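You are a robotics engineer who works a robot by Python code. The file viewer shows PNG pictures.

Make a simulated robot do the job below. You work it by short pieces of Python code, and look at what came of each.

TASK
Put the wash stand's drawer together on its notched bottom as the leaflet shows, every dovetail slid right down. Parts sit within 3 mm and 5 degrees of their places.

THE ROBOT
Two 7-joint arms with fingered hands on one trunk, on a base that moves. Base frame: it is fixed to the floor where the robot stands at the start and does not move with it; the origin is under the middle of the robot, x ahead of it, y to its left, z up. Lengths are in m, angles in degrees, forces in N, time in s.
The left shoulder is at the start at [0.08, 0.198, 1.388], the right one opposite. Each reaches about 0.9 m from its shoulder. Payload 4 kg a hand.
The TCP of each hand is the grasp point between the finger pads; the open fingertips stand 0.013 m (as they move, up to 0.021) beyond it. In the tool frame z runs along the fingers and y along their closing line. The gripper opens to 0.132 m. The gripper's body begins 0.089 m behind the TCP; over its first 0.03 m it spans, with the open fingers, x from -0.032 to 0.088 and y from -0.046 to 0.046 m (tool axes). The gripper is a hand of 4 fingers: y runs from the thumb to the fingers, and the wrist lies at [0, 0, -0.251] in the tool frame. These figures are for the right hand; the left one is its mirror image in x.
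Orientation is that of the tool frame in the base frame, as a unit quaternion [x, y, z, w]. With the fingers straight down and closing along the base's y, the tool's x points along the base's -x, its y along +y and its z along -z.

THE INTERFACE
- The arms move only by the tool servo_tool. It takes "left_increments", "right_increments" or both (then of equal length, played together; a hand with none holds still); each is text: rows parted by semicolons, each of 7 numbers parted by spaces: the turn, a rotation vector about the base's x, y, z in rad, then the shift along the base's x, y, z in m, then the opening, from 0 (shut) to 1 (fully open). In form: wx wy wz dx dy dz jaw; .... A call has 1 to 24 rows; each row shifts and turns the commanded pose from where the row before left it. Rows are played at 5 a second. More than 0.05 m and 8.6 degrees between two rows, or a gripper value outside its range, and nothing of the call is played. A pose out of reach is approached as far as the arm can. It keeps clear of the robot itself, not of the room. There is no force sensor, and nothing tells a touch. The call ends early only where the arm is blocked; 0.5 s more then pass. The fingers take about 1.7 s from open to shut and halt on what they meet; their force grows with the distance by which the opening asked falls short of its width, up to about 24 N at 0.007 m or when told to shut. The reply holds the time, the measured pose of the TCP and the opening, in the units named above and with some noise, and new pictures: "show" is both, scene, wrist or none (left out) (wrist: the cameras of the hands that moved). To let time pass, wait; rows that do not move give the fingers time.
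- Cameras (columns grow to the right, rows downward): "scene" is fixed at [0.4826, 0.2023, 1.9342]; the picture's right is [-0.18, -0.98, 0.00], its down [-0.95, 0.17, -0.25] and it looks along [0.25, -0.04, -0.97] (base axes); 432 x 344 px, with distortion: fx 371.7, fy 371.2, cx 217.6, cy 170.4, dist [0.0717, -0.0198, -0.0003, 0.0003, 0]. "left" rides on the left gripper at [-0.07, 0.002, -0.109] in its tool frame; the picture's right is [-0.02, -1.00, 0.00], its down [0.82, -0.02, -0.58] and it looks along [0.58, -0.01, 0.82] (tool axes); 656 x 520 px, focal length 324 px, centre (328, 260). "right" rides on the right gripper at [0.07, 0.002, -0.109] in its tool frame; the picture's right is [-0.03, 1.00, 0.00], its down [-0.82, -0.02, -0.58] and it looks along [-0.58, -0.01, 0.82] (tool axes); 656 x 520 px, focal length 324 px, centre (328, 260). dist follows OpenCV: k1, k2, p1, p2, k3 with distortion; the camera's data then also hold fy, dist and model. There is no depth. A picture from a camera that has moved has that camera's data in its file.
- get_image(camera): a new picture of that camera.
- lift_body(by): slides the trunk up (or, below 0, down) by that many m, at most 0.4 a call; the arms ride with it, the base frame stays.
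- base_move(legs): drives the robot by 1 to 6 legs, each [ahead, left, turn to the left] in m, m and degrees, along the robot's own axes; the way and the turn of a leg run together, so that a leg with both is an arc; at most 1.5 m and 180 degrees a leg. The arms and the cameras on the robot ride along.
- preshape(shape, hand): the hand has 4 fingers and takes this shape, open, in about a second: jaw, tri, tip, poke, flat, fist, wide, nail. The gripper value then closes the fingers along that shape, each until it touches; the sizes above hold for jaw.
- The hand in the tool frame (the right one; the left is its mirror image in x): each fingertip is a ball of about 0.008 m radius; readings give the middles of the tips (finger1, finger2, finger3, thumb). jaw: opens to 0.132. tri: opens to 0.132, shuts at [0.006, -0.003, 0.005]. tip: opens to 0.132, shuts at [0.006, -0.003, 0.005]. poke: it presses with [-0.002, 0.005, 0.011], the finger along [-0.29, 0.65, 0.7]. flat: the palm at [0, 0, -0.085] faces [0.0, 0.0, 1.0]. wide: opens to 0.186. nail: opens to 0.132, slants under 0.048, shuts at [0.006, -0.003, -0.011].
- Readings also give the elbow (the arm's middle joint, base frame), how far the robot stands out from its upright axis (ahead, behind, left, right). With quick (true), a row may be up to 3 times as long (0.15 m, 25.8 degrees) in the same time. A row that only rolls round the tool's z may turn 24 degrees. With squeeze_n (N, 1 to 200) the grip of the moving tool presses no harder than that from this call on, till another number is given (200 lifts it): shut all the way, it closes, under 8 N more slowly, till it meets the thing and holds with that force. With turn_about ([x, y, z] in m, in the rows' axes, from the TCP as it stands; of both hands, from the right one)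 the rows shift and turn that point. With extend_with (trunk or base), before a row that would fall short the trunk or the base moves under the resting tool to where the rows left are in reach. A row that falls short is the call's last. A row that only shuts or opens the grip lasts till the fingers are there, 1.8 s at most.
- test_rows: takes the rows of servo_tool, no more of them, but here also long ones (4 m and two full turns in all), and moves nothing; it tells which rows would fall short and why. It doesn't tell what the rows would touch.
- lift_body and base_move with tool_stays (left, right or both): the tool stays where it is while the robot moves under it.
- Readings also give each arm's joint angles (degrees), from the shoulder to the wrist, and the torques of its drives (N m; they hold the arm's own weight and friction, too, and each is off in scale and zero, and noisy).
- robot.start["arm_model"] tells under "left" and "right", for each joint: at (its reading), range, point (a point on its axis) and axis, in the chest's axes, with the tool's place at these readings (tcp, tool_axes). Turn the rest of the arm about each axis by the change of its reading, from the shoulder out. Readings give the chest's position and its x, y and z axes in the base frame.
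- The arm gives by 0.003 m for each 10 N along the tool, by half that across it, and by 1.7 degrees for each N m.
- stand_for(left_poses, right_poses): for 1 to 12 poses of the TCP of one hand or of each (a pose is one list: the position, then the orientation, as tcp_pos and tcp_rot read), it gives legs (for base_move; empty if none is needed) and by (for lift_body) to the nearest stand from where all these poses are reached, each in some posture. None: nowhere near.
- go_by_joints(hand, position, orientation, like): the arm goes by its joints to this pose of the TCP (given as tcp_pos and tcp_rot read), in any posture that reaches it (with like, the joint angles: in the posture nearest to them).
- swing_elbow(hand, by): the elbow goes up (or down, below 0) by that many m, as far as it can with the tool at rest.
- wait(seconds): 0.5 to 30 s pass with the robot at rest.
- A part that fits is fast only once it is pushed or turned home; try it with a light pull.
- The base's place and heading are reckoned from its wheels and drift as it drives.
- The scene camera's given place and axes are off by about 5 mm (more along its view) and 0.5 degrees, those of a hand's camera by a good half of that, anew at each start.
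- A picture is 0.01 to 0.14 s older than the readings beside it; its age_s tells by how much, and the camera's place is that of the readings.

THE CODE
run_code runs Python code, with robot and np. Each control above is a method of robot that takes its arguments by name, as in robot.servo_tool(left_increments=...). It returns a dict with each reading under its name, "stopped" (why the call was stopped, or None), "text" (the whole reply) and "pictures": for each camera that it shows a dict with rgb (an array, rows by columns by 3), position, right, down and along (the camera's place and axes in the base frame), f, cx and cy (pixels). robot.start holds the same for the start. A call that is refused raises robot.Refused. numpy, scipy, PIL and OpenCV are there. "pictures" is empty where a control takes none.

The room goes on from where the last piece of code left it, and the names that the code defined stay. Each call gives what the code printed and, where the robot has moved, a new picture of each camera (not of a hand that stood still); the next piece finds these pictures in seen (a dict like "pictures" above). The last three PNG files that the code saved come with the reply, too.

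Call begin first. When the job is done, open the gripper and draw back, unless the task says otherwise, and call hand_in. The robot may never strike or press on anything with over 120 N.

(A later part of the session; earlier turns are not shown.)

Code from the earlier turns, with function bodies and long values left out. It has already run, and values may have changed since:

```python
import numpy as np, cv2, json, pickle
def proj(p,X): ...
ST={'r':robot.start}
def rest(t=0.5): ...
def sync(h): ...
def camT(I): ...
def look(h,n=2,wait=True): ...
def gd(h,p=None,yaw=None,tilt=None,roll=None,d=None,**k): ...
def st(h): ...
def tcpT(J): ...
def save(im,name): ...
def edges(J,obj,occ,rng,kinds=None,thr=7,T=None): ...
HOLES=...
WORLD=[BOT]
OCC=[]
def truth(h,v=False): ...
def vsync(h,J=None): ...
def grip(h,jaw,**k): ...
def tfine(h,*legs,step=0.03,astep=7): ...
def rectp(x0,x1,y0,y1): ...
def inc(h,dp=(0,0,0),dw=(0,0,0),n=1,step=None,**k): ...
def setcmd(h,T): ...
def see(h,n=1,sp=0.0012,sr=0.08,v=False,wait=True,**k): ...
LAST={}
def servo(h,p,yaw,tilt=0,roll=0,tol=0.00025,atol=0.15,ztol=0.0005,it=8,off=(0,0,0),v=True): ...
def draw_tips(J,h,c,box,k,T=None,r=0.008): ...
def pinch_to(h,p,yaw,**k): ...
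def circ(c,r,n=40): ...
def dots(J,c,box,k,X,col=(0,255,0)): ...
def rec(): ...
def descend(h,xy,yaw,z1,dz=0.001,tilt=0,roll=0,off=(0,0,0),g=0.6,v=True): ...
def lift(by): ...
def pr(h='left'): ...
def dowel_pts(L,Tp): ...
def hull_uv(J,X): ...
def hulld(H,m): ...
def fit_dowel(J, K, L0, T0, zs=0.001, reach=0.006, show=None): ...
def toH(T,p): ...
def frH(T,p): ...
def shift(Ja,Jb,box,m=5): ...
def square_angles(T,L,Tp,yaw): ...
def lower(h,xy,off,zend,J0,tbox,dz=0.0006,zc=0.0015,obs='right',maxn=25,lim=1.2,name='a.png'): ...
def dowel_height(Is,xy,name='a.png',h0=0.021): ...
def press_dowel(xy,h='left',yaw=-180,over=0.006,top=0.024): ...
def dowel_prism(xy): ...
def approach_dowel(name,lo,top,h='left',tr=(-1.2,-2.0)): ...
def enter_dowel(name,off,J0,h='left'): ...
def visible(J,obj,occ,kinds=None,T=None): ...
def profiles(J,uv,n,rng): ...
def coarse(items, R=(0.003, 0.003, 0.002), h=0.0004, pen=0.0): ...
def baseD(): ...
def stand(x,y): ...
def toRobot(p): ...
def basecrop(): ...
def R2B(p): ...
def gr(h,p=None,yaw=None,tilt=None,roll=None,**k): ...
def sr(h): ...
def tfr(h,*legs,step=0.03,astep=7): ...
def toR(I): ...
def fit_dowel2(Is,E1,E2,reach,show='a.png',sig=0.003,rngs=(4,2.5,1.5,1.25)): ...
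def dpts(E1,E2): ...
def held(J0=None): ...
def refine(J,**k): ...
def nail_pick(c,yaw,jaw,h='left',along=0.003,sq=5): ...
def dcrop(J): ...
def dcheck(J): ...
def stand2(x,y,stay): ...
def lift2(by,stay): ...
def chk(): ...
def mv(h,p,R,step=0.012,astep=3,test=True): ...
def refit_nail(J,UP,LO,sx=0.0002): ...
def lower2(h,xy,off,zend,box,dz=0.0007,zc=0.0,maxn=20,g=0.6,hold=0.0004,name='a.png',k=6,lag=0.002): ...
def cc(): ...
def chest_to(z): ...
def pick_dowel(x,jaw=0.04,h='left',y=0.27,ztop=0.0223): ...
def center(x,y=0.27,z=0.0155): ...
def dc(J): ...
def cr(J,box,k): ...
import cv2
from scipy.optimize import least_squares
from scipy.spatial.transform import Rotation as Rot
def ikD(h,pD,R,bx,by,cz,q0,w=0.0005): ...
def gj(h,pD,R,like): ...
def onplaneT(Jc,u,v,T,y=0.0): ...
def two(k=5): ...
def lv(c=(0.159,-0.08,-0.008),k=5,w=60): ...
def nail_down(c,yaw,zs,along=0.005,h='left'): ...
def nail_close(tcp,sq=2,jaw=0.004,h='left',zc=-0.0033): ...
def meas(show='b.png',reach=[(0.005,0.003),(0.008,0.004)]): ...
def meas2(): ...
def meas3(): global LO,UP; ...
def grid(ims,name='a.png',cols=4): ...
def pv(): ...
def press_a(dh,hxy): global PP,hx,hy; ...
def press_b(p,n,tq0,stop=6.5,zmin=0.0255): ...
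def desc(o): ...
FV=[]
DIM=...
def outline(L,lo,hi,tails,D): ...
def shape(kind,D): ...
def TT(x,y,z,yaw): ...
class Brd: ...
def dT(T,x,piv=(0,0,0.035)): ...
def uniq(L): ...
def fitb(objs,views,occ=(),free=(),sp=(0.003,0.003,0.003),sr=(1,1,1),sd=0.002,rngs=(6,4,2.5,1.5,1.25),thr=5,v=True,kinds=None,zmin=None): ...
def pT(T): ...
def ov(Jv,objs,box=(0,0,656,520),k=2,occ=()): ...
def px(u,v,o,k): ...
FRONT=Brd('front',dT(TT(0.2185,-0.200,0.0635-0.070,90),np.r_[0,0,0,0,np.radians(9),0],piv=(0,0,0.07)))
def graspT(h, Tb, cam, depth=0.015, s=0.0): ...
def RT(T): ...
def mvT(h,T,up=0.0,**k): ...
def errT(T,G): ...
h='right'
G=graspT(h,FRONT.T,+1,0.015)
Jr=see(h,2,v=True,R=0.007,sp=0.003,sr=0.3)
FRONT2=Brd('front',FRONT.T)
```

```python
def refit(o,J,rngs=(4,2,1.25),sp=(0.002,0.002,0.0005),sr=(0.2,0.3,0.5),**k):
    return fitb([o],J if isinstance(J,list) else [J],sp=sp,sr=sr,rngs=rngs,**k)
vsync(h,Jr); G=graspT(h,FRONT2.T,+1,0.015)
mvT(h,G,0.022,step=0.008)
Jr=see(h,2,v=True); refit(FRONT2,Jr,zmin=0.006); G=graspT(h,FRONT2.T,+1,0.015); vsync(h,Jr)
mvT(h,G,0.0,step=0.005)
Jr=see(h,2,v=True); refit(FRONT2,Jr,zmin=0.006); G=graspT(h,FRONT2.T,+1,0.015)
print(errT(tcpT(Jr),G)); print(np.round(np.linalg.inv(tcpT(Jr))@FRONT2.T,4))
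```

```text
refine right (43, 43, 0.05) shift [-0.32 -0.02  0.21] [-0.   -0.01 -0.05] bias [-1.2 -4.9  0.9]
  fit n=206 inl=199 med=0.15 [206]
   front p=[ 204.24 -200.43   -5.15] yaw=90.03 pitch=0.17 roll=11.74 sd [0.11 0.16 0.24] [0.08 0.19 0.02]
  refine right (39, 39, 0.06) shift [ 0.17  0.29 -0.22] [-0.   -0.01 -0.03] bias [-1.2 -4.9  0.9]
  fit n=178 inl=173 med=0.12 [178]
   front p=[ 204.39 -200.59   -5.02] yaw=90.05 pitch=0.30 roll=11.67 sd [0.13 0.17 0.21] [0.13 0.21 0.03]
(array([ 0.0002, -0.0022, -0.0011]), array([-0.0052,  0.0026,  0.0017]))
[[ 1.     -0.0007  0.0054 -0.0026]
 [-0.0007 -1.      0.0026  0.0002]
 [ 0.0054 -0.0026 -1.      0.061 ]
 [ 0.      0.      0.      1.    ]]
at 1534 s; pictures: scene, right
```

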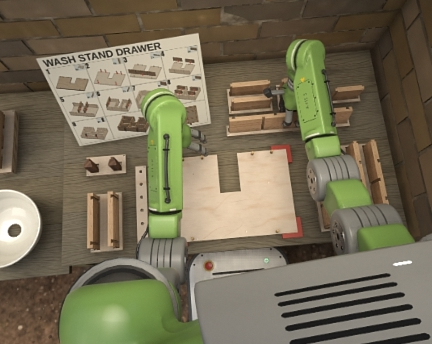

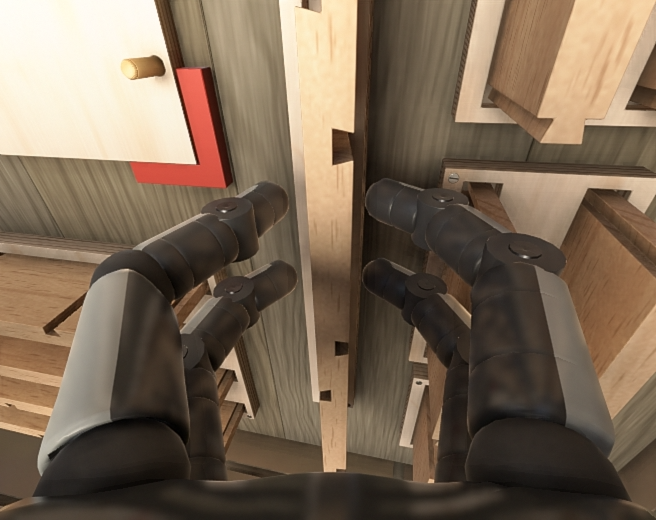

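```python
grip(h,0.0,squeeze_n=200); rest(0.8)
print(ST['r']['right_fingertips'],ST['r']['right_width'])
Jr=see(h,2,v=True); refit(FRONT2,Jr,zmin=0.006); HF=np.linalg.inv(tcpT(Jr))@FRONT2.T; print(pT(HF)); print(np.round(ST['r']['right_joint torques'],2))
up=FRONT2.T[:3,2]
inc(h,tuple(up*0.025),step=0.004)
Jr=see(h,2,v=True); FRONT2.T=tcpT(Jr)@HF; refit(FRONT2,Jr,sp=0.002,sr=(1,1,1)); HF=np.linalg.inv(tcpT(Jr))@FRONT2.T; print(pT(HF)); print(np.round(ST['r']['right_joint torques'],2))
print(ST['r']['right_fingertips'])
```

```text
[[0.0178, 0.0128, 0.005], [-0.0183, 0.0128, 0.0053], [-0.0189, -0.0121, 0.0054], [0.019, -0.012, 0.0053]] 0.0106
  refine right (39, 39, 0.08) shift [ 0.17  0.26 -0.21] [-0.   -0.01 -0.03] bias [-1.2 -4.9  0.9]
  fit n=152 inl=142 med=0.11 [152]
   front p=[ 204.42 -200.99   -4.08] yaw=90.02 pitch=0.49 roll=11.49 sd [0.13 0.18 0.24] [0.14 0.22 0.03]
p=[-2.9   0.24 60.36] yaw=0.07 pitch=-0.51 roll=179.96
[-0.88 18.05 16.37  6.14  0.03  0.08  0.07]
  refine right (45, 45, 0.08) shift [ 0.5   0.12 -0.35] [ 0.   -0.02 -0.05] bias [-1.1 -4.9  0.8]
  fit n=154 inl=143 med=0.18 [154]
   front p=[ 208.26 -202.13   20.33] yaw=89.87 pitch=0.37 roll=11.66 sd [0.14 0.22 0.28] [0.17 0.27 0.04]
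p=[-2.56  0.06 59.85] yaw=0.15 pitch=-0.39 roll=-179.94
[-0.98 17.45 16.93  6.18  0.09  0.03  0.02]
[[0.0178, 0.0128, 0.005], [-0.0183, 0.0128, 0.0053], [-0.0189, -0.0121, 0.0054], [0.019, -0.012, 0.0053]]
at 1541 s; pictures: scene, right
```

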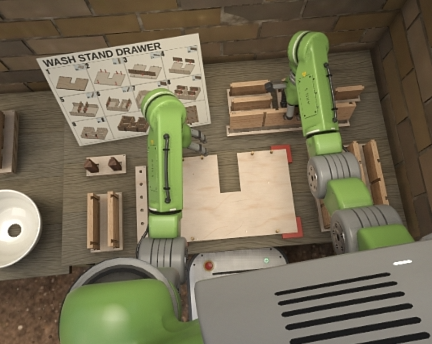

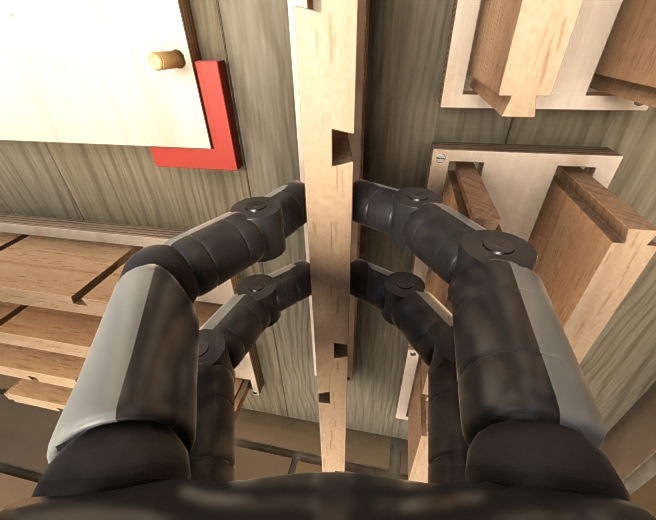

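```python
vsync(h,Jr)
inc(h,(0,0,0.03),step=0.008)
gd(h,(0.205,-0.20,0.155),-90,0,0,step=0.012,astep=2)
gd(h,(0.16,-0.19,0.155),-90,0,0,step=0.015)
stand(-0.48,0.03); sync('left'); sync('right')
gd('left',(-0.04,0.27,0.14),-240,0,0,step=0.025,astep=7)
gd('left',(-0.065,0.285,0.105),-298,20,0,step=0.02,astep=6); st('left')
gd(h,(-0.06,-0.03,0.145),-90,0,0,step=0.015)
gd(h,(-0.1224,0.0,0.115),-90,0,0,step=0.012); st(h)
Jr=see(h,2,v=True,R=0.008,sp=0.003,sr=0.3)
FRONT.T=tcpT(Jr)@HF; OCC.append(FRONT)
Jl=see('left',2,v=True,R=0.008,sp=0.003,sr=0.3)
save(ov(Jl,[FRONT],k=2),'a.png')
```

```text
base at [-0.4786  0.0336] [0.2133, 0.2104, -4.9] None
left t=1551.9 D=[-63.9 285.  103.3] ang=[-297.9   20.3   -0.1] err=[ 1.1 -0.  -1.7] w=131.5 q=[18.7, -14.8, 54.3, 64.4, 89.6, -163.7, -147.6] el=[-0.31  0.26  0.3 ]
right t=1556.0 D=[-122.5    1.1  115. ] ang=[-90.1   0.3   0.3] err=[-0.1  1.1  0. ] w=10.6 q=[-30.2, -18.4, 33.9, 99.9, 114.3, 155.0, 144.9] el=[-0.38 -0.15  0.27]
  refine right (60, 114, 0.05) shift [ 1.09  1.64 -1.67] [ 0.1  -0.09 -0.11] bias [-0.3 -3.6 -0.5]
  refine left (224, 224, 0.14) shift [0.97 4.89 1.58] [0.23 0.03 0.01] bias [ 2.9 -2.4  0.5]
at 1557 s; pictures: scene, right, left, a.png
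```

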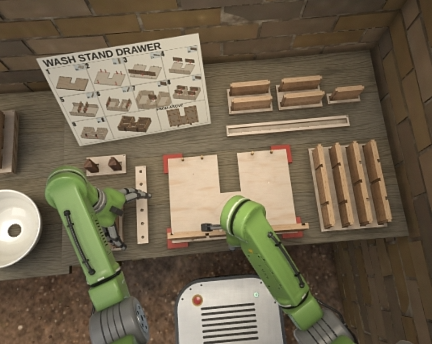

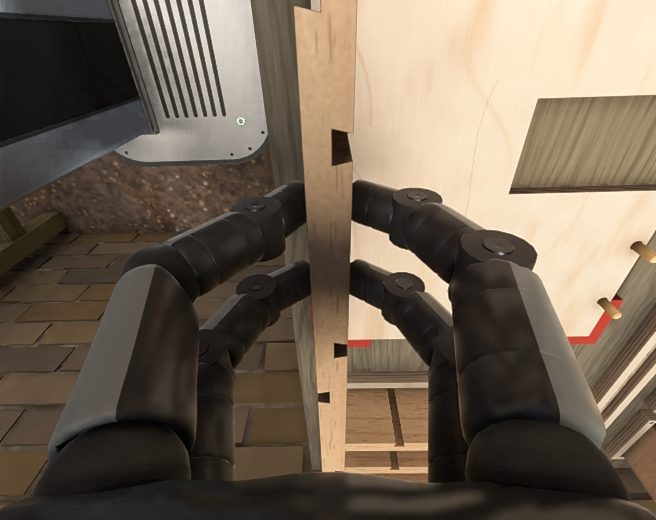

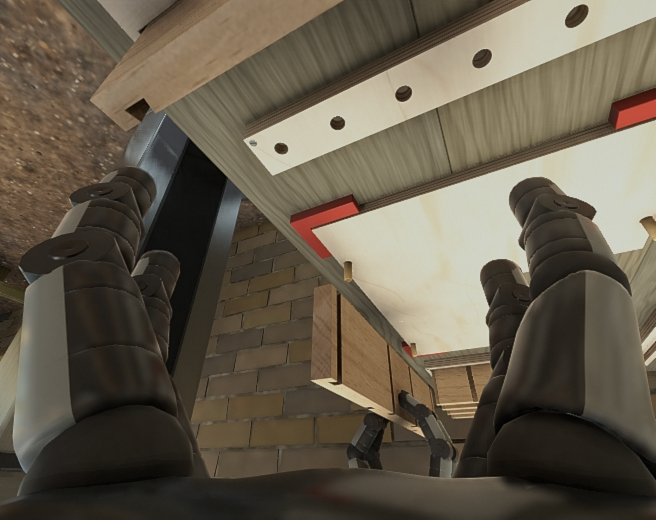

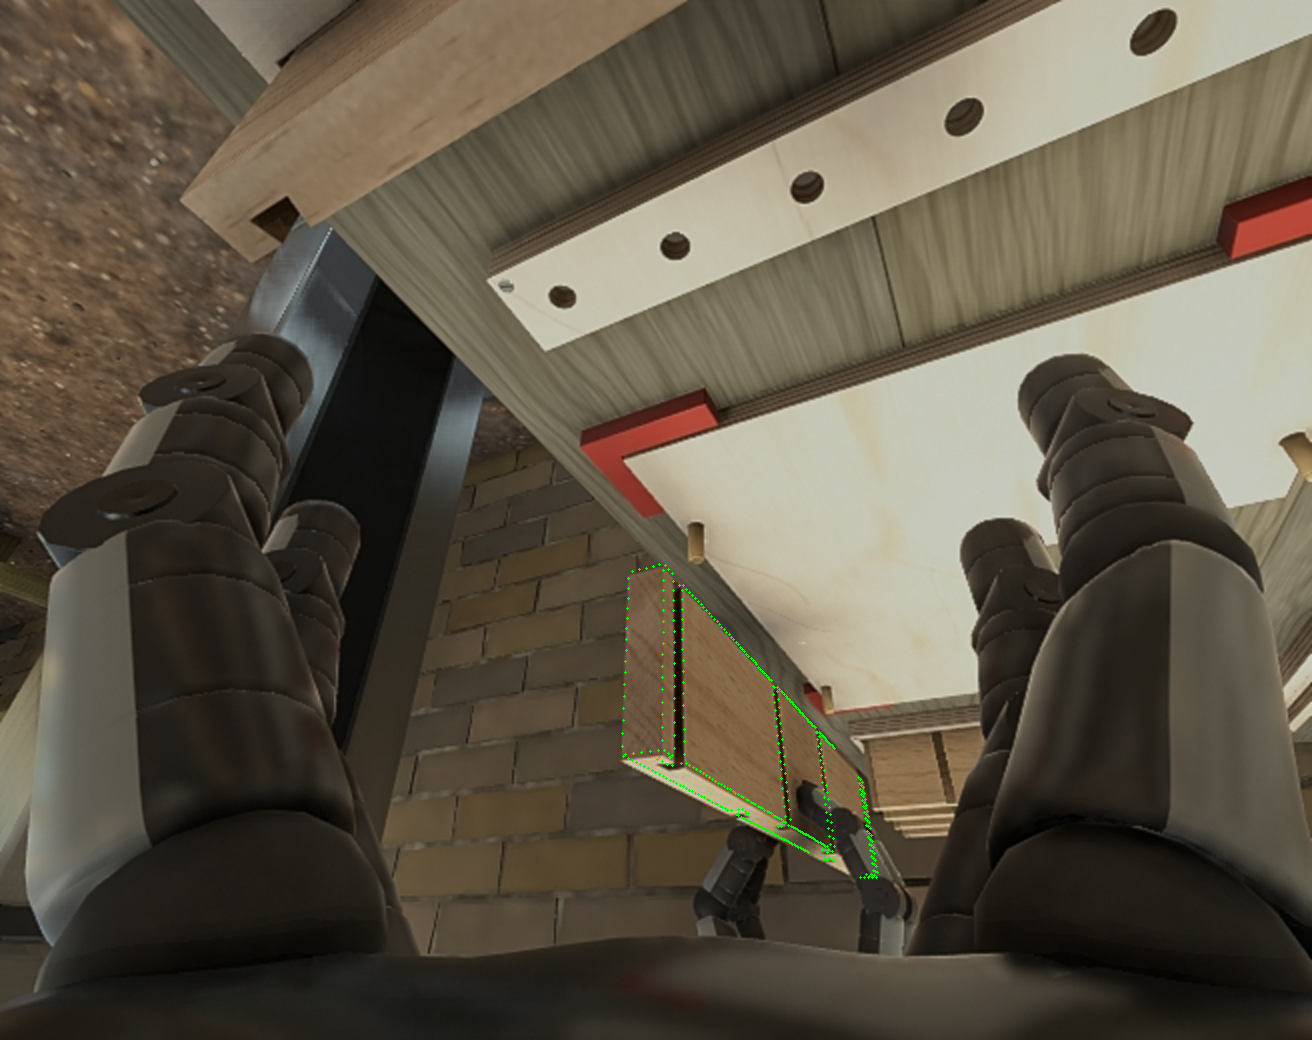

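```python
def fitj(objs,views,free=(),sp=0.002,sr=1.0,csp=0.0008,csr=0.1,sd=0.003,rngs=(3,2,1.25),thr=5,v=True,zmin=None,world=None):
    world=[w for w in (WORLD if world is None else world) if not any(w is o for o in objs)]
    T0=[o.T.copy() for o in objs]; C0=[camT(Jv) for Jv in views]; n=len(objs); m=len(views); nf=6*(n+m)
    x=np.zeros(nf+len(free)); D0=dict(DIM)
    sig=np.r_[np.tile(np.r_[np.broadcast_to(sp,3),np.radians(np.broadcast_to(sr,3))],n),np.tile(np.r_[[csp]*3,[np.radians(csr)]*3],m),np.full(len(free),sd)]
    def cam(j,x): return dT(C0[j],x[6*(n+j):6*(n+j)+6],piv=(0,0,0.12))
    def put(Jv,T): Jv['position']=T[:3,3].copy(); Jv['right']=T[:3,0].copy(); Jv['down']=T[:3,1].copy(); Jv['along']=T[:3,2].copy()
    for rng in rngs:
        M=[]
        for j,Jv in enumerate(views):
            oc=uniq(list(objs)+WORLD+OCC+Jv.get('xocc',[]))
            for k,o in enumerate(objs):
                idx,uv,nr=edges(Jv,o,oc,rng,thr=thr)
                if zmin is not None and len(idx):
                    ok=o.pts()[0][idx,2]>zmin; idx,uv,nr=idx[ok],uv[ok],nr[ok]
                if len(idx): M.append((j,k,idx,uv,nr))
            W=[]
            for o in world:
                idx,uv,nr=edges(Jv,o,oc,min(rng,2.5),thr=7)
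                if len(idx): W.append((o.pts()[0][idx],uv,nr))
            if W: M.append((j,-1,*[np.vstack([w[i] for w in W]) for i in range(3)]))
        def raw(x):
            D=dict(D0)
            for j,f in enumerate(free): D[f]=D0[f]+x[nf+j]
            Xs=[]
            for k,o in enumerate(objs):
                T=dT(T0[k],x[6*k:6*k+6]); X=o.local(D)[0] if free else o.P; Xs.append(X@T[:3,:3].T+T[:3,3])
            Cs=[cam(j,x) for j in range(m)]; out=[]
            for j,k,idx,uv,nr in M:
                Q=((Xs[k][idx] if k>=0 else idx)-Cs[j][:3,3])@Cs[j][:3,:3]; Jv=views[j]
                u=np.c_[Jv['f']*Q[:,0]/Q[:,2]+Jv['cx']+PO,Jv['f']*Q[:,1]/Q[:,2]+Jv['cy']+PO]
                out.append(((u-uv)*nr).sum(1))
            return np.concatenate(out)
        c=max(0.4,rng/5)
        def res(x):
            r=raw(x); return np.r_[np.sign(r)*c*np.sqrt(np.log1p((r/c)**2))/0.6,x/sig]
        s=least_squares(res,x,x_scale=sig); x=s.x
        for j,f in enumerate(free): DIM[f]=D0[f]+x[nf+j]
        for k,o in enumerate(objs):
            o.T=dT(T0[k],x[6*k:6*k+6])
            if free: o.build()
        for j,Jv in enumerate(views): put(Jv,cam(j,x))
    r=raw(x); Cv=np.linalg.inv(s.jac.T@s.jac); C=np.sqrt(np.diag(Cv))
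    if v:
        print('  fit n=%d inl=%d med=%.2f'%(len(r),(np.abs(r)<0.6).sum(),np.median(np.abs(r))),[(a[0],a[1],len(a[2])) for a in M],'cam',[np.round(x[6*(n+j):6*(n+j)+3]*1000,1).tolist() for j in range(m)])
        for k,o in enumerate(objs): print('  ',o.name,pT(o.T),'sd',np.round(C[6*k:6*k+3]*1000,2),np.round(np.degrees(C[6*k+3:6*k+6]),2))
        if free: print('  ',{f:(round(float(DIM[f])*1000,2),round(float(C[nf+j])*1000,2)) for j,f in enumerate(free)})
    return r
Tc=camT(Jl); Xq=np.array([[0.0,0.1,0.0]]); Q=(Xq-Tc[:3,3])@Tc[:3,:3]
d_=proj(Jl,Xq)-np.c_[Jl['f']*Q[:,0]/Q[:,2]+Jl['cx'],Jl['f']*Q[:,1]/Q[:,2]+Jl['cy']]; print(d_); PO=float(np.round(d_.mean(),3))
Jr=see(h,2,v=True)
r=fitj([FRONT],[Jl,Jr],free=('H',),rngs=(5,3,2,1.25))
HF=np.linalg.inv(tcpT(Jr))@FRONT.T; print(pT(HF))
save(ov(Jl,[FRONT],(290,240,460,450),6),'a.png')
print(dowel_height([Jl,Jr],HOLES['FL'],name='b.png',h0=0.020) if False else '')
```

```text
[[-0. -0.]]
  refine right (62, 62, 0.06) shift [ 0.44  0.23 -0.41] [ 0.04 -0.04 -0.06] bias [-0.2 -3.6 -0.6]
  fit n=847 inl=801 med=0.14 [(0, 0, 402), (0, -1, 226), (1, 0, 157), (1, -1, 62)] cam [[-0.4, -0.2, -0.5], [-0.1, 0.1, 1.0]]
   front p=[-122.2    -4.47   55.69] yaw=89.29 pitch=-0.05 roll=0.55 sd [0.16 0.25 0.22] [0.05 0.13 0.04]
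   {'H': (70.15, 0.18)}
p=[-2.06  0.1  59.55] yaw=0.17 pitch=-0.25 roll=179.99
at 1557 s; pictures: scene, a.png
```

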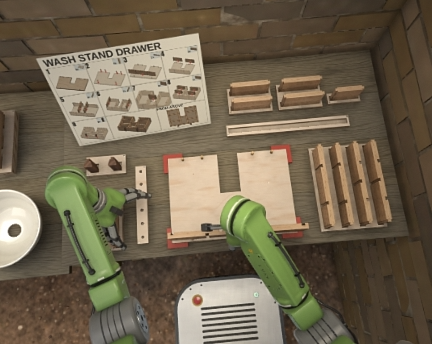

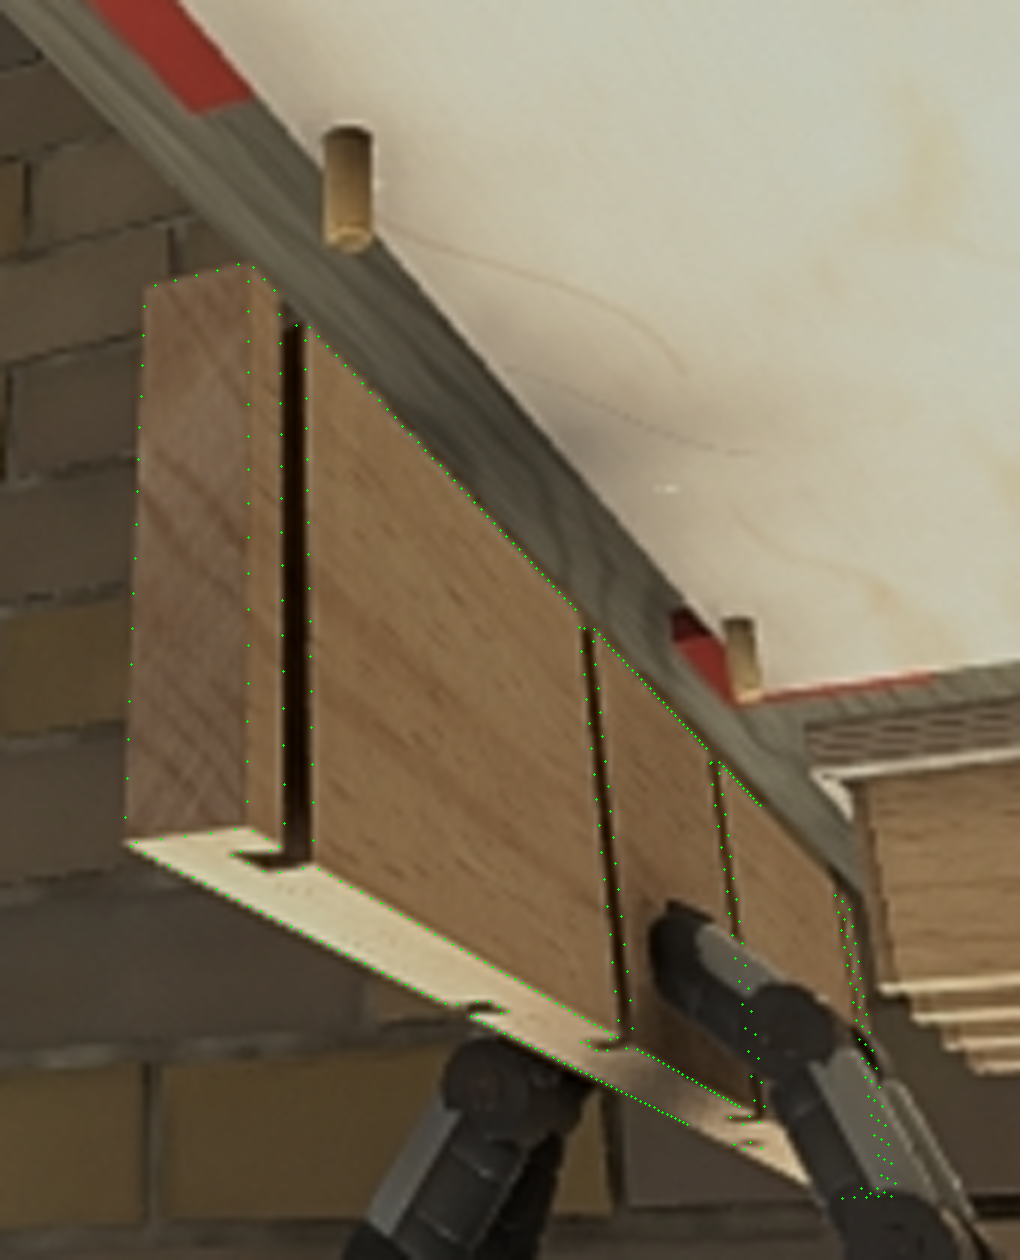

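```python
DIM['H']=0.070; FRONT.build()
im=cr(Jl,(330,250,430,370),8).copy()
for nm in ('FL','FR'):
    for z in (0.0,0.0198):
        a=np.linspace(0,2*np.pi,24); P=np.c_[HOLES[nm][0]+(0.004 if z==0 else 0.0031)*np.cos(a),HOLES[nm][1]+(0.004 if z==0 else 0.0031)*np.sin(a),np.full(24,z)]
        uv=(proj(Jl,P)+0.5-[330,250])*8; cv2.polylines(im,[uv.astype(np.int32)],True,(0,255,0),1)
save(im,'b.png')
HH={}
def other(h): return 'left' if h=='right' else 'right'
def bmeas(o,h,v=False,n=2,obs=True,rngs=(2.5,1.5,1.25)):
    Jo=look(h,n); o.T=tcpT(Jo)@HH[h]; Jo=refine(Jo,sp=0.0012,sr=0.08,verbose=False); LAST[h]=Jo; o.T=tcpT(Jo)@HH[h]
    vs=[Jo]
    if obs: vs.append(see(other(h),n,wait=False))
    fitj([o],vs,v=v,rngs=rngs,sp=0.0012,sr=0.5)
    HH[h]=np.linalg.inv(tcpT(Jo))@o.T
    return vs
def berr(o,Tt,xs):
    E=[frH(o.T,np.array([x,0,0]))-frH(Tt,np.array([x,0,0])) for x in xs]
    roll=np.degrees(Rot.from_matrix(Tt[:3,:3].T@o.T[:3,:3]).as_rotvec()[0])
    return np.array(E),roll
def bstep(o,h,Tt,z=None,dz=None,g=0.7,gr=0.7,step=0.004,pitch=0.0,db=0.00015):
    # move the held board towards Tt (underside centre to height z above Tt, or by dz)
    Tg=Tt.copy(); Tg[:3,:3]=Tt[:3,:3]@Rot.from_euler('y',pitch,degrees=True).as_matrix()
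    e,w=errT(o.T,Tg); e=np.where(np.abs(e)>db,e*g,0); e[2]=dz if dz is not None else Tt[2,3]+z-o.T[2,3]
    N=dT(o.T,np.r_[e,w*gr],piv=(0,0,0)); Th=tcpT(LAST[h]); G=N@np.linalg.inv(o.T)@Th
    setcmd(h,Th); mv(h,G[:3,3],RT(G),step=step,astep=1,test=False)
def bshow(o,Tt,xs,h):
    E,roll=berr(o,Tt,xs); print('  ',np.round(E*1000,2).tolist(),'roll %.2f'%roll,np.round(ST['r'][h+'_joint torques'][1:4],1)); return E,roll
HH['right']=HF; LAST['right']=Jr
TF=TT(-0.1224,0,0,90); xs=(-0.1249,0.1249)
bshow(FRONT,TF,xs,h)
for z in (0.038,0.029,0.0255,0.024):
    bstep(FRONT,h,TF,z=z,g=1.0 if z>0.03 else 0.7,gr=1.0 if z>0.03 else 0.7); vs=bmeas(FRONT,h,v=(z==0.024)); bshow(FRONT,TF,xs,h)
save(ov(vs[1],[FRONT],(290,220,460,430),5),'a.png')
```

```text
[[-1.36, -4.46, 55.58], [1.76, -4.48, 55.81]] roll 0.55 [ 7.3 13.5  6.2]
   [[-0.62, 1.23, 37.81], [0.52, 1.23, 36.91]] roll -0.24 [ 7.3 13.6  6.2]
   [[0.43, -0.38, 29.78], [-0.75, -0.39, 28.73]] roll -0.25 [ 7.2 13.1  6.4]
   [[0.15, 0.44, 24.87], [-0.67, 0.44, 25.69]] roll -0.21 [ 7.2 13.1  6.2]
  fit n=801 inl=757 med=0.17 [(0, 0, 158), (0, -1, 51), (1, 0, 407), (1, -1, 185)] cam [[-0.3, 0.1, 0.7], [-0.1, -0.1, -0.1]]
   front p=[-122.58   -0.64   23.9 ] yaw=89.87 pitch=0.08 roll=0.16 sd [0.16 0.23 0.16] [0.06 0.12 0.05]
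   [[-0.46, -0.64, 24.06], [0.1, -0.64, 23.73]] roll 0.16 [ 7.6 13.2  6. ]
at 1563 s; pictures: scene, right, b.png, a.png
```

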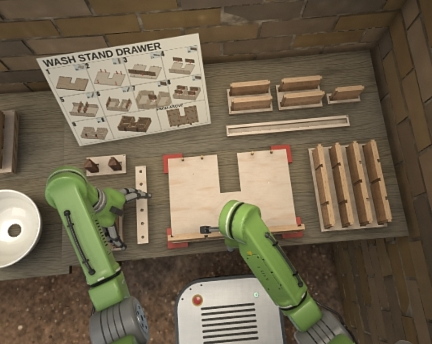

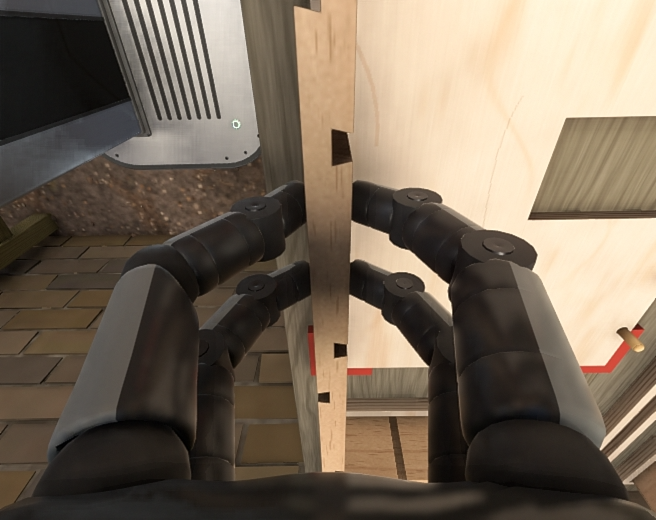

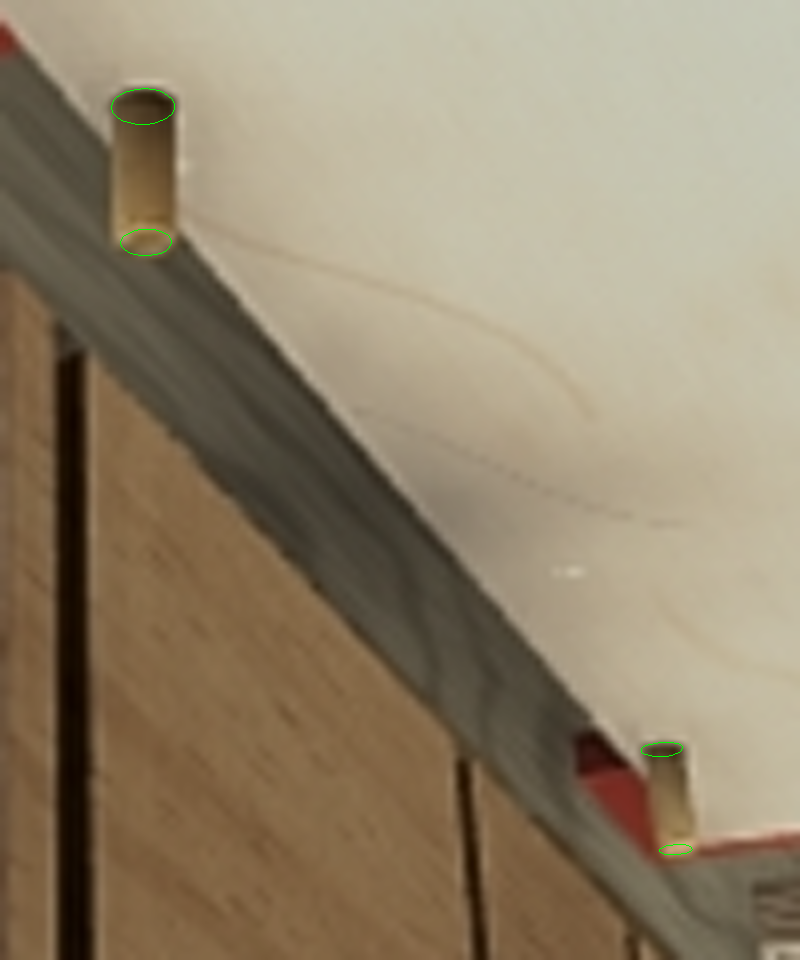

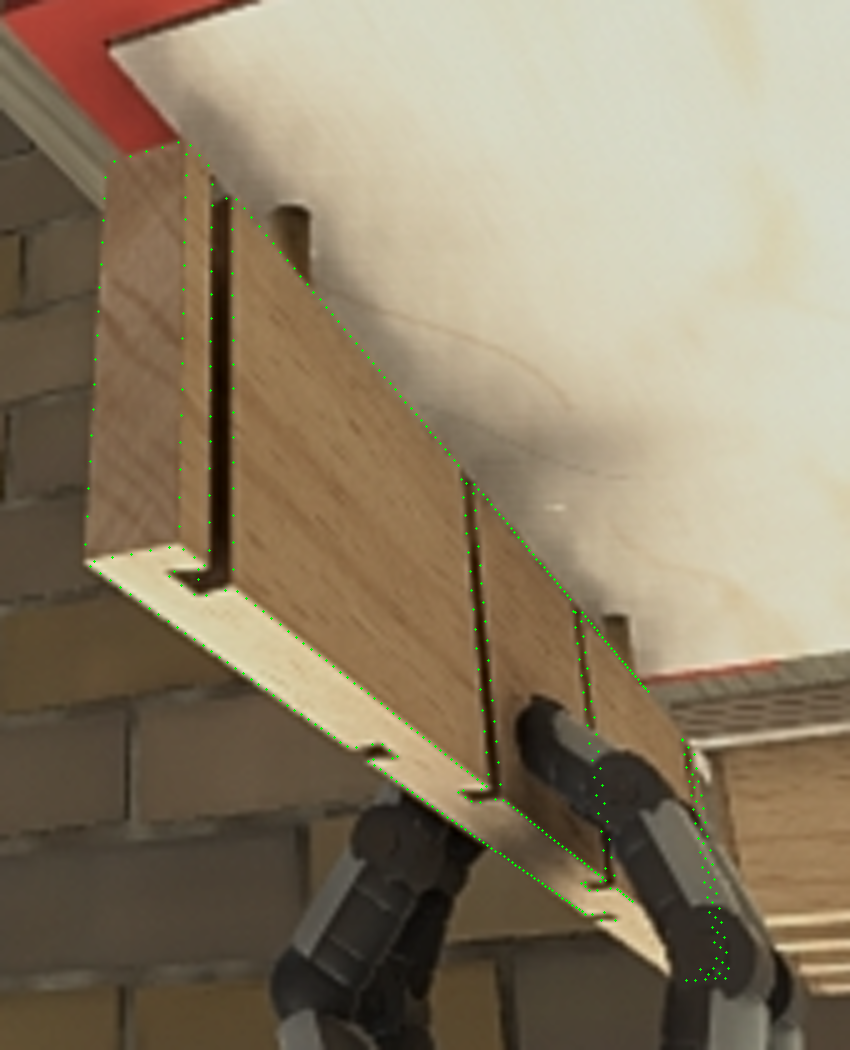

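```python
def bdown(o,h,Tt,xs,zend,zc,n=16,dz=0.0009,tol=0.0005,lag=0.003,obs=True,g=0.6,gr=0.5,pitch=0.0):
    zcmd=o.T[2,3]-Tt[2,3]
    for i in range(n):
        E,roll=berr(o,Tt,xs); z=E[:,2].mean(); err=np.abs(E[:,:2]).max()
        if z<=zend: return 'there'
        if z-zcmd>lag: return 'held'
        d=-dz
        if E[:,2].min()-dz<zc+0.0008 and E[:,2].min()>zc-0.0005 and err>tol: d=-0.0001
        zcmd=min(zcmd,z+0.0005)+d
        bstep(o,h,Tt,dz=d,g=g,gr=gr,pitch=pitch); global VS; VS=bmeas(o,h,obs=obs); bshow(o,Tt,xs,h)
    return 'count'
print(bdown(FRONT,h,TF,xs,0.017,0.0198))
save(ov(VS[1],[FRONT],(290,220,460,430),5),'a.png')
```

```text
[[-0.37, -0.1, 23.94], [0.12, -0.1, 23.58]] roll 0.12 [ 7.4 13.1  6.9]
   [[-0.35, -0.45, 22.7], [0.13, -0.45, 22.36]] roll 0.12 [ 7.4 12.9  6.6]
   [[-0.4, 0.11, 21.55], [0.06, 0.11, 21.16]] roll 0.12 [ 7.4 13.1  6.7]
   [[-0.5, -0.28, 21.31], [0.03, -0.28, 20.92]] roll 0.10 [ 7.5 13.6  6.5]
   [[0.4, 0.34, 19.68], [-0.28, 0.34, 20.28]] roll -0.13 [ 7.2 13.   6.3]
   [[0.48, 0.57, 18.1], [-0.61, 0.56, 19.16]] roll -0.18 [ 7.  12.5  6.6]
   [[0.45, 0.55, 18.1], [-0.61, 0.55, 19.15]] roll -0.19 [ 7.5 13.   6.7]
   [[-0.54, -0.1, 17.39], [-0.34, -0.1, 16.97]] roll -0.08 [ 7.  12.9  6.3]
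   [[0.39, -0.22, 16.83], [0.17, -0.22, 16.24]] roll -0.03 [ 7.7 13.   6.4]
there
at 1572 s; pictures: scene, right, a.png
```

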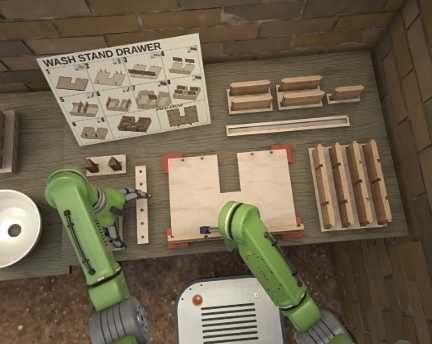

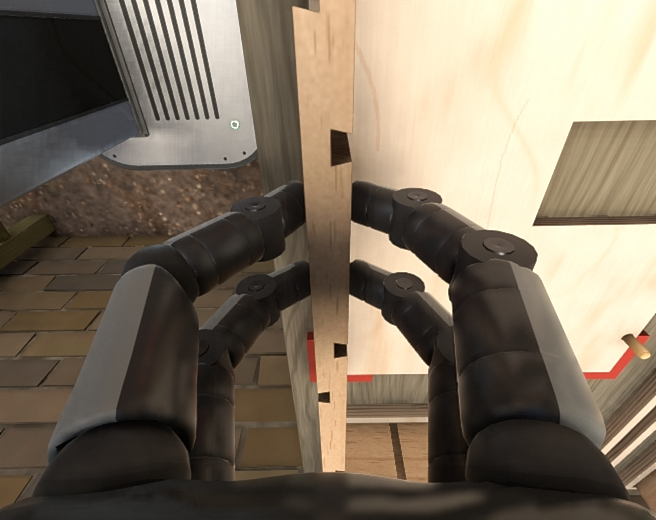

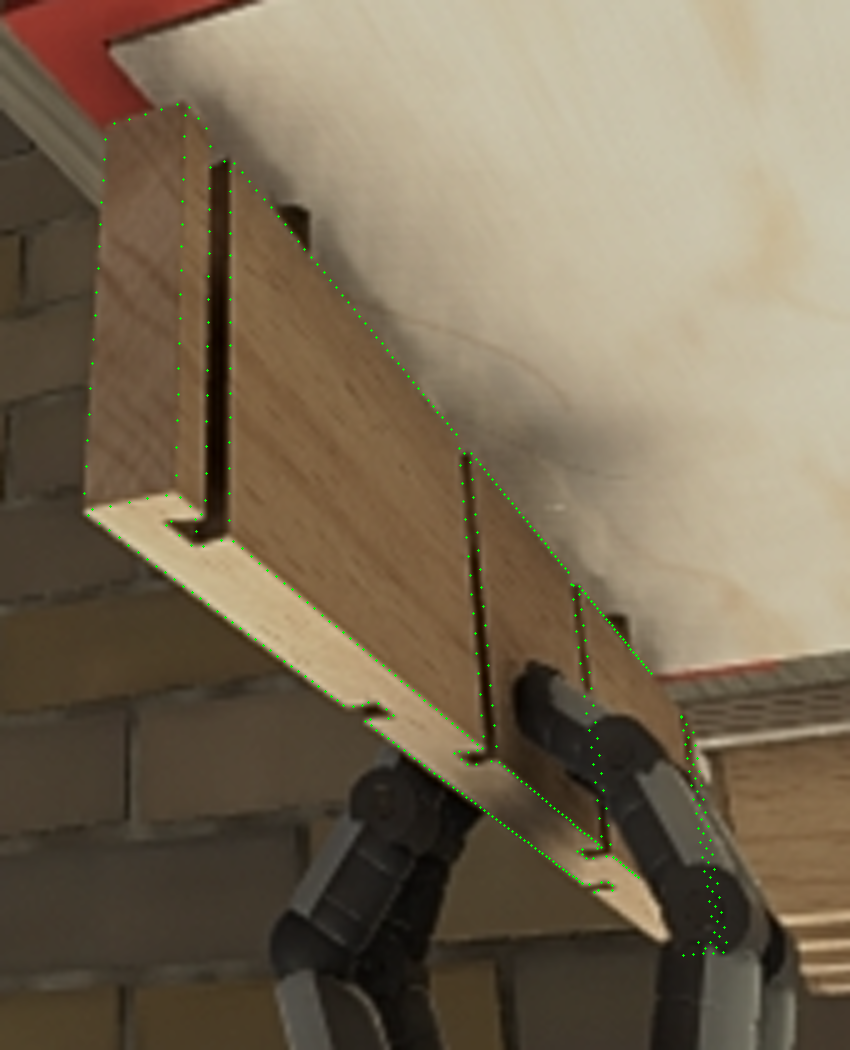

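```python
print(bdown(FRONT,h,TF,xs,0.0004,0.03,n=16,dz=0.002,lag=0.008,g=0.4,gr=0.5))
save(ov(VS[1],[FRONT],(290,200,460,410),5),'a.png')
```

```text
[[0.24, -0.5, 14.44], [0.22, -0.5, 14.0]] roll -0.04 [ 7.7 13.2  6.8]
   [[-0.05, -0.06, 12.47], [0.26, -0.06, 11.51]] roll -0.02 [ 7.8 12.8  6.5]
   [[0.58, -0.15, 9.2], [0.29, -0.15, 10.96]] roll 0.03 [ 7.  12.9  6.9]
   [[0.37, -0.11, 8.37], [0.16, -0.11, 7.98]] roll 0.03 [ 7.7 13.   6.6]
   [[0.28, 0.12, 6.61], [0.23, 0.12, 5.86]] roll -0.02 [ 7.9 12.8  6.9]
   [[0.18, 0.36, 4.42], [0.32, 0.36, 5.13]] roll -0.03 [ 7.8 12.6  6.2]
   [[0.05, 0.25, 2.88], [0.2, 0.25, 2.68]] roll 0.01 [ 7.4 12.8  6.6]
   [[0.03, -0.09, 0.33], [-0.0, -0.09, 0.91]] roll -0.03 [ 8.  12.6  6.6]
   [[0.03, 0.04, -0.08], [0.16, 0.04, 0.28]] roll 0.10 [ 5.6 10.9  5.3]
there
at 1583 s; pictures: scene, right, a.png
```

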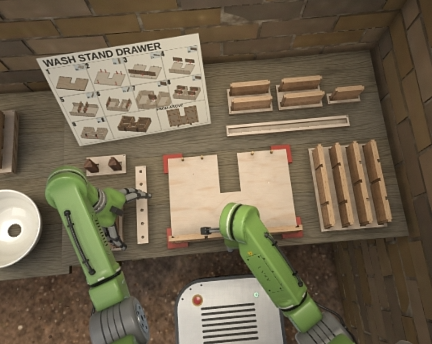

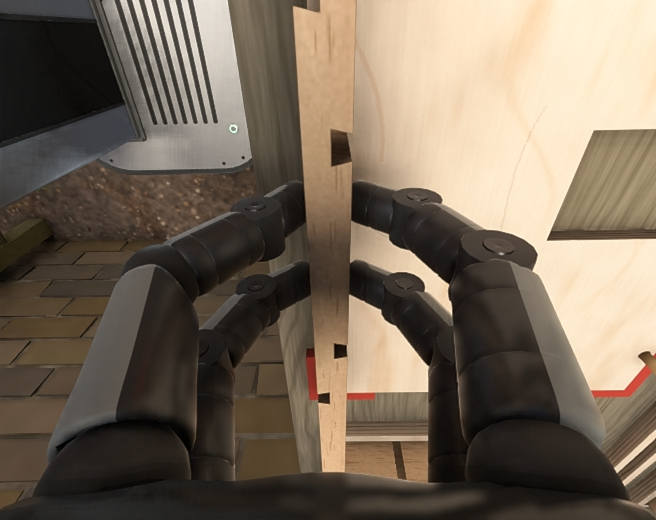

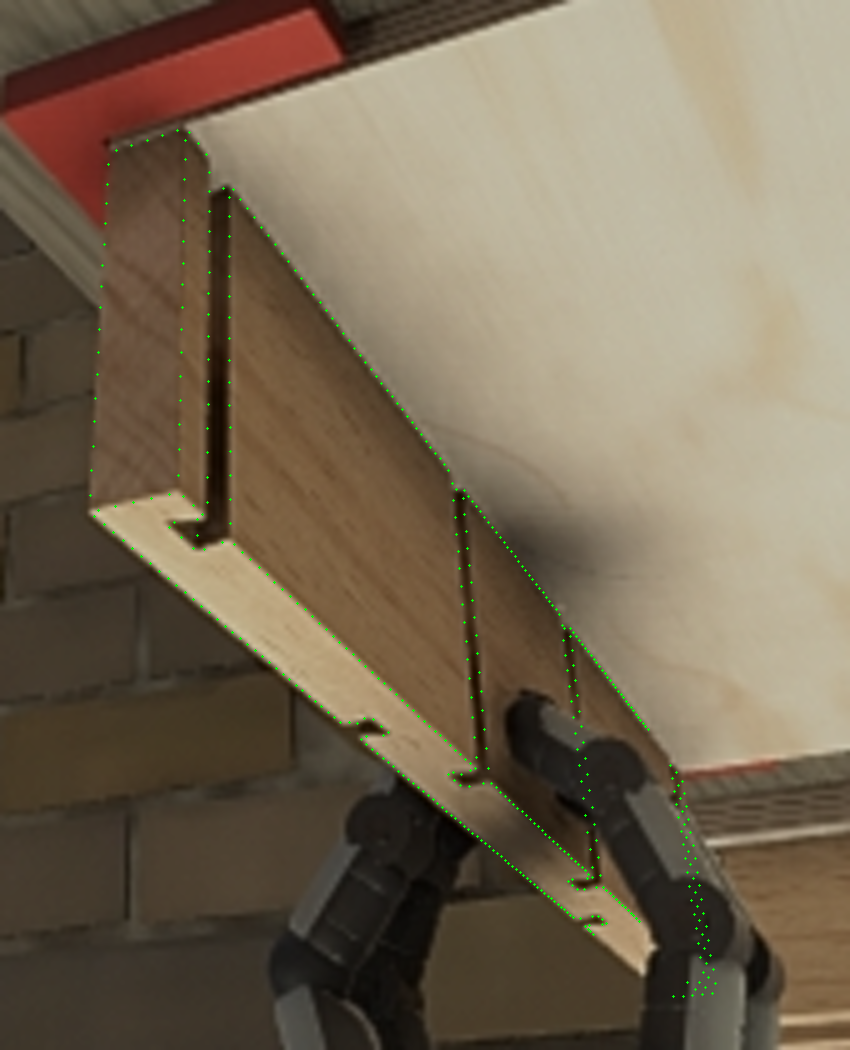

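```python
for i in range(3):
    inc(h,(0,0,-0.003),n=2); VS=bmeas(FRONT,h); bshow(FRONT,TF,xs,h)
print('pull')
inc(h,(0,0,0.0105),n=4); VS=bmeas(FRONT,h); bshow(FRONT,TF,xs,h)
for i in range(2):
    inc(h,(0,0,0.002),n=2); VS=bmeas(FRONT,h); E,_=bshow(FRONT,TF,xs,h)
    if E[:,2].max()>0.0012: break
```

```text
[[0.03, 0.01, -0.09], [0.15, 0.01, 0.3]] roll 0.14 [5.3 8.5 3.8]
   [[0.1, 0.06, -0.19], [0.21, 0.06, 0.21]] roll 0.12 [3.7 6.  2.4]
   [[0.11, 0.05, -0.15], [0.18, 0.05, 0.2]] roll 0.16 [1.  2.1 0.5]
pull
   [[0.06, 0.03, -0.14], [0.25, 0.03, 0.27]] roll 0.19 [ 7.1 12.2  6.3]
   [[-0.1, 0.02, 1.32], [-0.43, 0.02, 1.27]] roll 0.44 [ 7.7 12.6  6.5]
at 1588 s; pictures: scene
```

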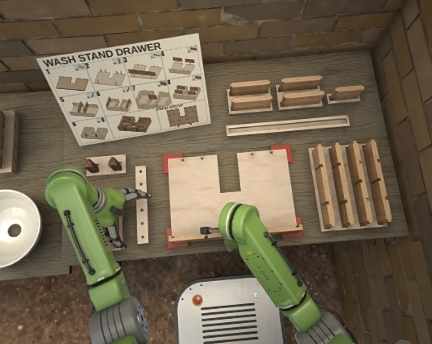

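```python
inc(h,(0,0,-0.010),n=5); inc(h,(0,0,-0.009),n=5); rest(0.8); VS=bmeas(FRONT,h); bshow(FRONT,TF,xs,h); print(pT(HH[h]))
inc(h,(0,0,0.016),n=6); VS=bmeas(FRONT,h); bshow(FRONT,TF,xs,h)
for i in range(3):
    inc(h,(0,0,0.0015),n=2); VS=bmeas(FRONT,h); E,_=bshow(FRONT,TF,xs,h)
    if E[:,2].max()>0.0009: break
```

```text
[[0.11, 0.09, -0.28], [-0.04, 0.09, 0.26]] roll 0.23 [-0.5 -1.4 -1.6]
p=[-2.36 -0.55 57.34] yaw=-0.08 pitch=-0.42 roll=-179.48
   [[0.06, -0.09, 0.06], [-0.18, -0.09, 0.31]] roll 0.49 [ 7.  11.6  5.8]
   [[-0.1, -0.23, 0.69], [-0.39, -0.23, 1.35]] roll 0.54 [ 7.5 12.3  6. ]
at 1596 s; pictures: scene
```

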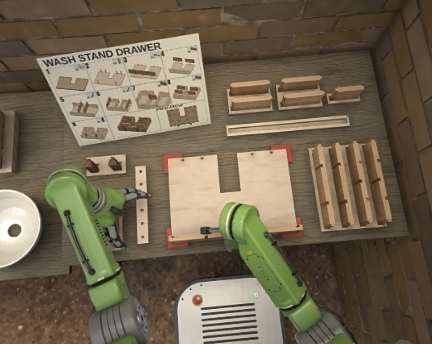

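```python
bstep(FRONT,h,TF,dz=-0.0028,g=0.7,gr=0.7); VS=bmeas(FRONT,h); bshow(FRONT,TF,xs,h)
grip(h,0.25); inc(h,(0,0,0.05),step=0.01)
Jr=see(h,2); Jl=see('left',2)
r=fitj([FRONT],[Jr,Jl]); bshow(FRONT,TF,xs,h)
OCC[:]=[o for o in OCC if o is not FRONT]; WORLD.append(FRONT)
```

```text
[[0.04, 0.15, -0.11], [-0.08, 0.15, 0.38]] roll 0.37 [ 6.3 10.7  5. ]
  fit n=893 inl=828 med=0.14 [(0, 0, 213), (0, -1, 65), (1, 0, 449), (1, -1, 166)] cam [[-0.0, -0.1, 0.2], [-0.4, -0.1, -0.5]]
   front p=[-122.55    0.14    0.21] yaw=90.02 pitch=-0.08 roll=0.16 sd [0.18 0.23 0.19] [0.05 0.11 0.05]
   [[-0.1, 0.14, 0.03], [-0.2, 0.14, 0.38]] roll 0.16 [ 6.6 11.9  5.7]
at 1601 s; pictures: scene, right
```

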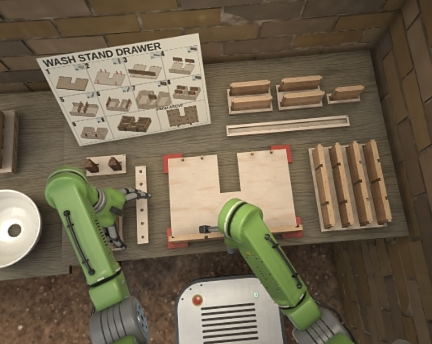

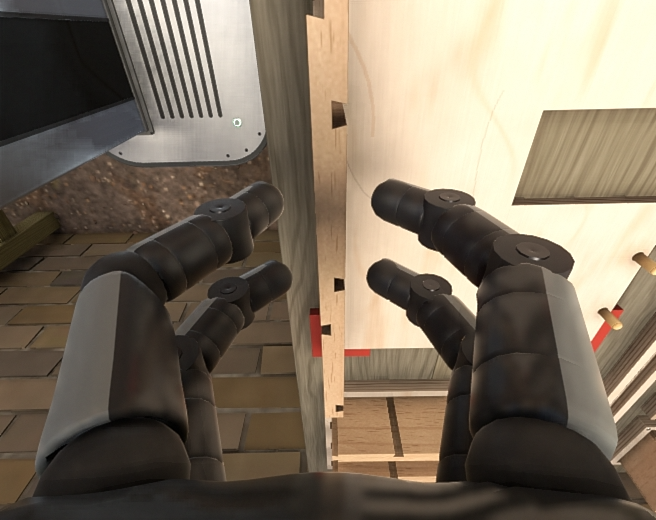

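```python
gd('right',(-0.02,-0.15,0.15),0,0,0,step=0.025,astep=7,jaw=1.0)
gd('left',(-0.04,0.26,0.145),-200,0,0,step=0.025,astep=7)
stand(-0.47,0.13); sync('left'); sync('right')
h='left'; BV=[]
for p_,yw,tl in (((-0.07,0.37,0.14),-180,0),((-0.05,0.30,0.135),-95,5)):
    gd(h,p_,yw,tl,0,step=0.025,astep=7)
    Jl=see(h,3,v=True,R=0.008,sp=0.003,sr=0.3); BV.append(Jl); st(h)
save(BV[0]['rgb'],'a.png')
```

```text
base at [-0.4705  0.129 ] [0.231, 0.3045, -4.9] None
  refine left (157, 157, 0.13) shift [-0.75 -1.02 -2.06] [-0.3   0.14 -0.05] bias [ 2.6 -2.  -0.7]
left t=1611.7 D=[-69.3 367.1 140.8] ang=[-180.1    0.1    0.2] err=[ 0.7 -2.9  0.8] w=131.5 q=[6.2, -37.0, 71.5, 75.0, 54.3, -140.8, -42.4] el=[-0.37  0.33  0.32]
  refine left (134, 134, 0.11) shift [-0.74 -3.04 -0.37] [-0.06  0.06 -0.02] bias [ 2.  -4.5 -0.9]
left t=1615.4 D=[-49.1 297.4 135.1] ang=[-95.    4.9   0.2] err=[ 0.9 -2.6  0.1] w=131.5 q=[-9.3, -38.6, 83.8, 58.8, 43.1, -131.8, 50.6] el=[-0.35  0.32  0.35]
at 1615 s; pictures: scene, right, left, a.png
```

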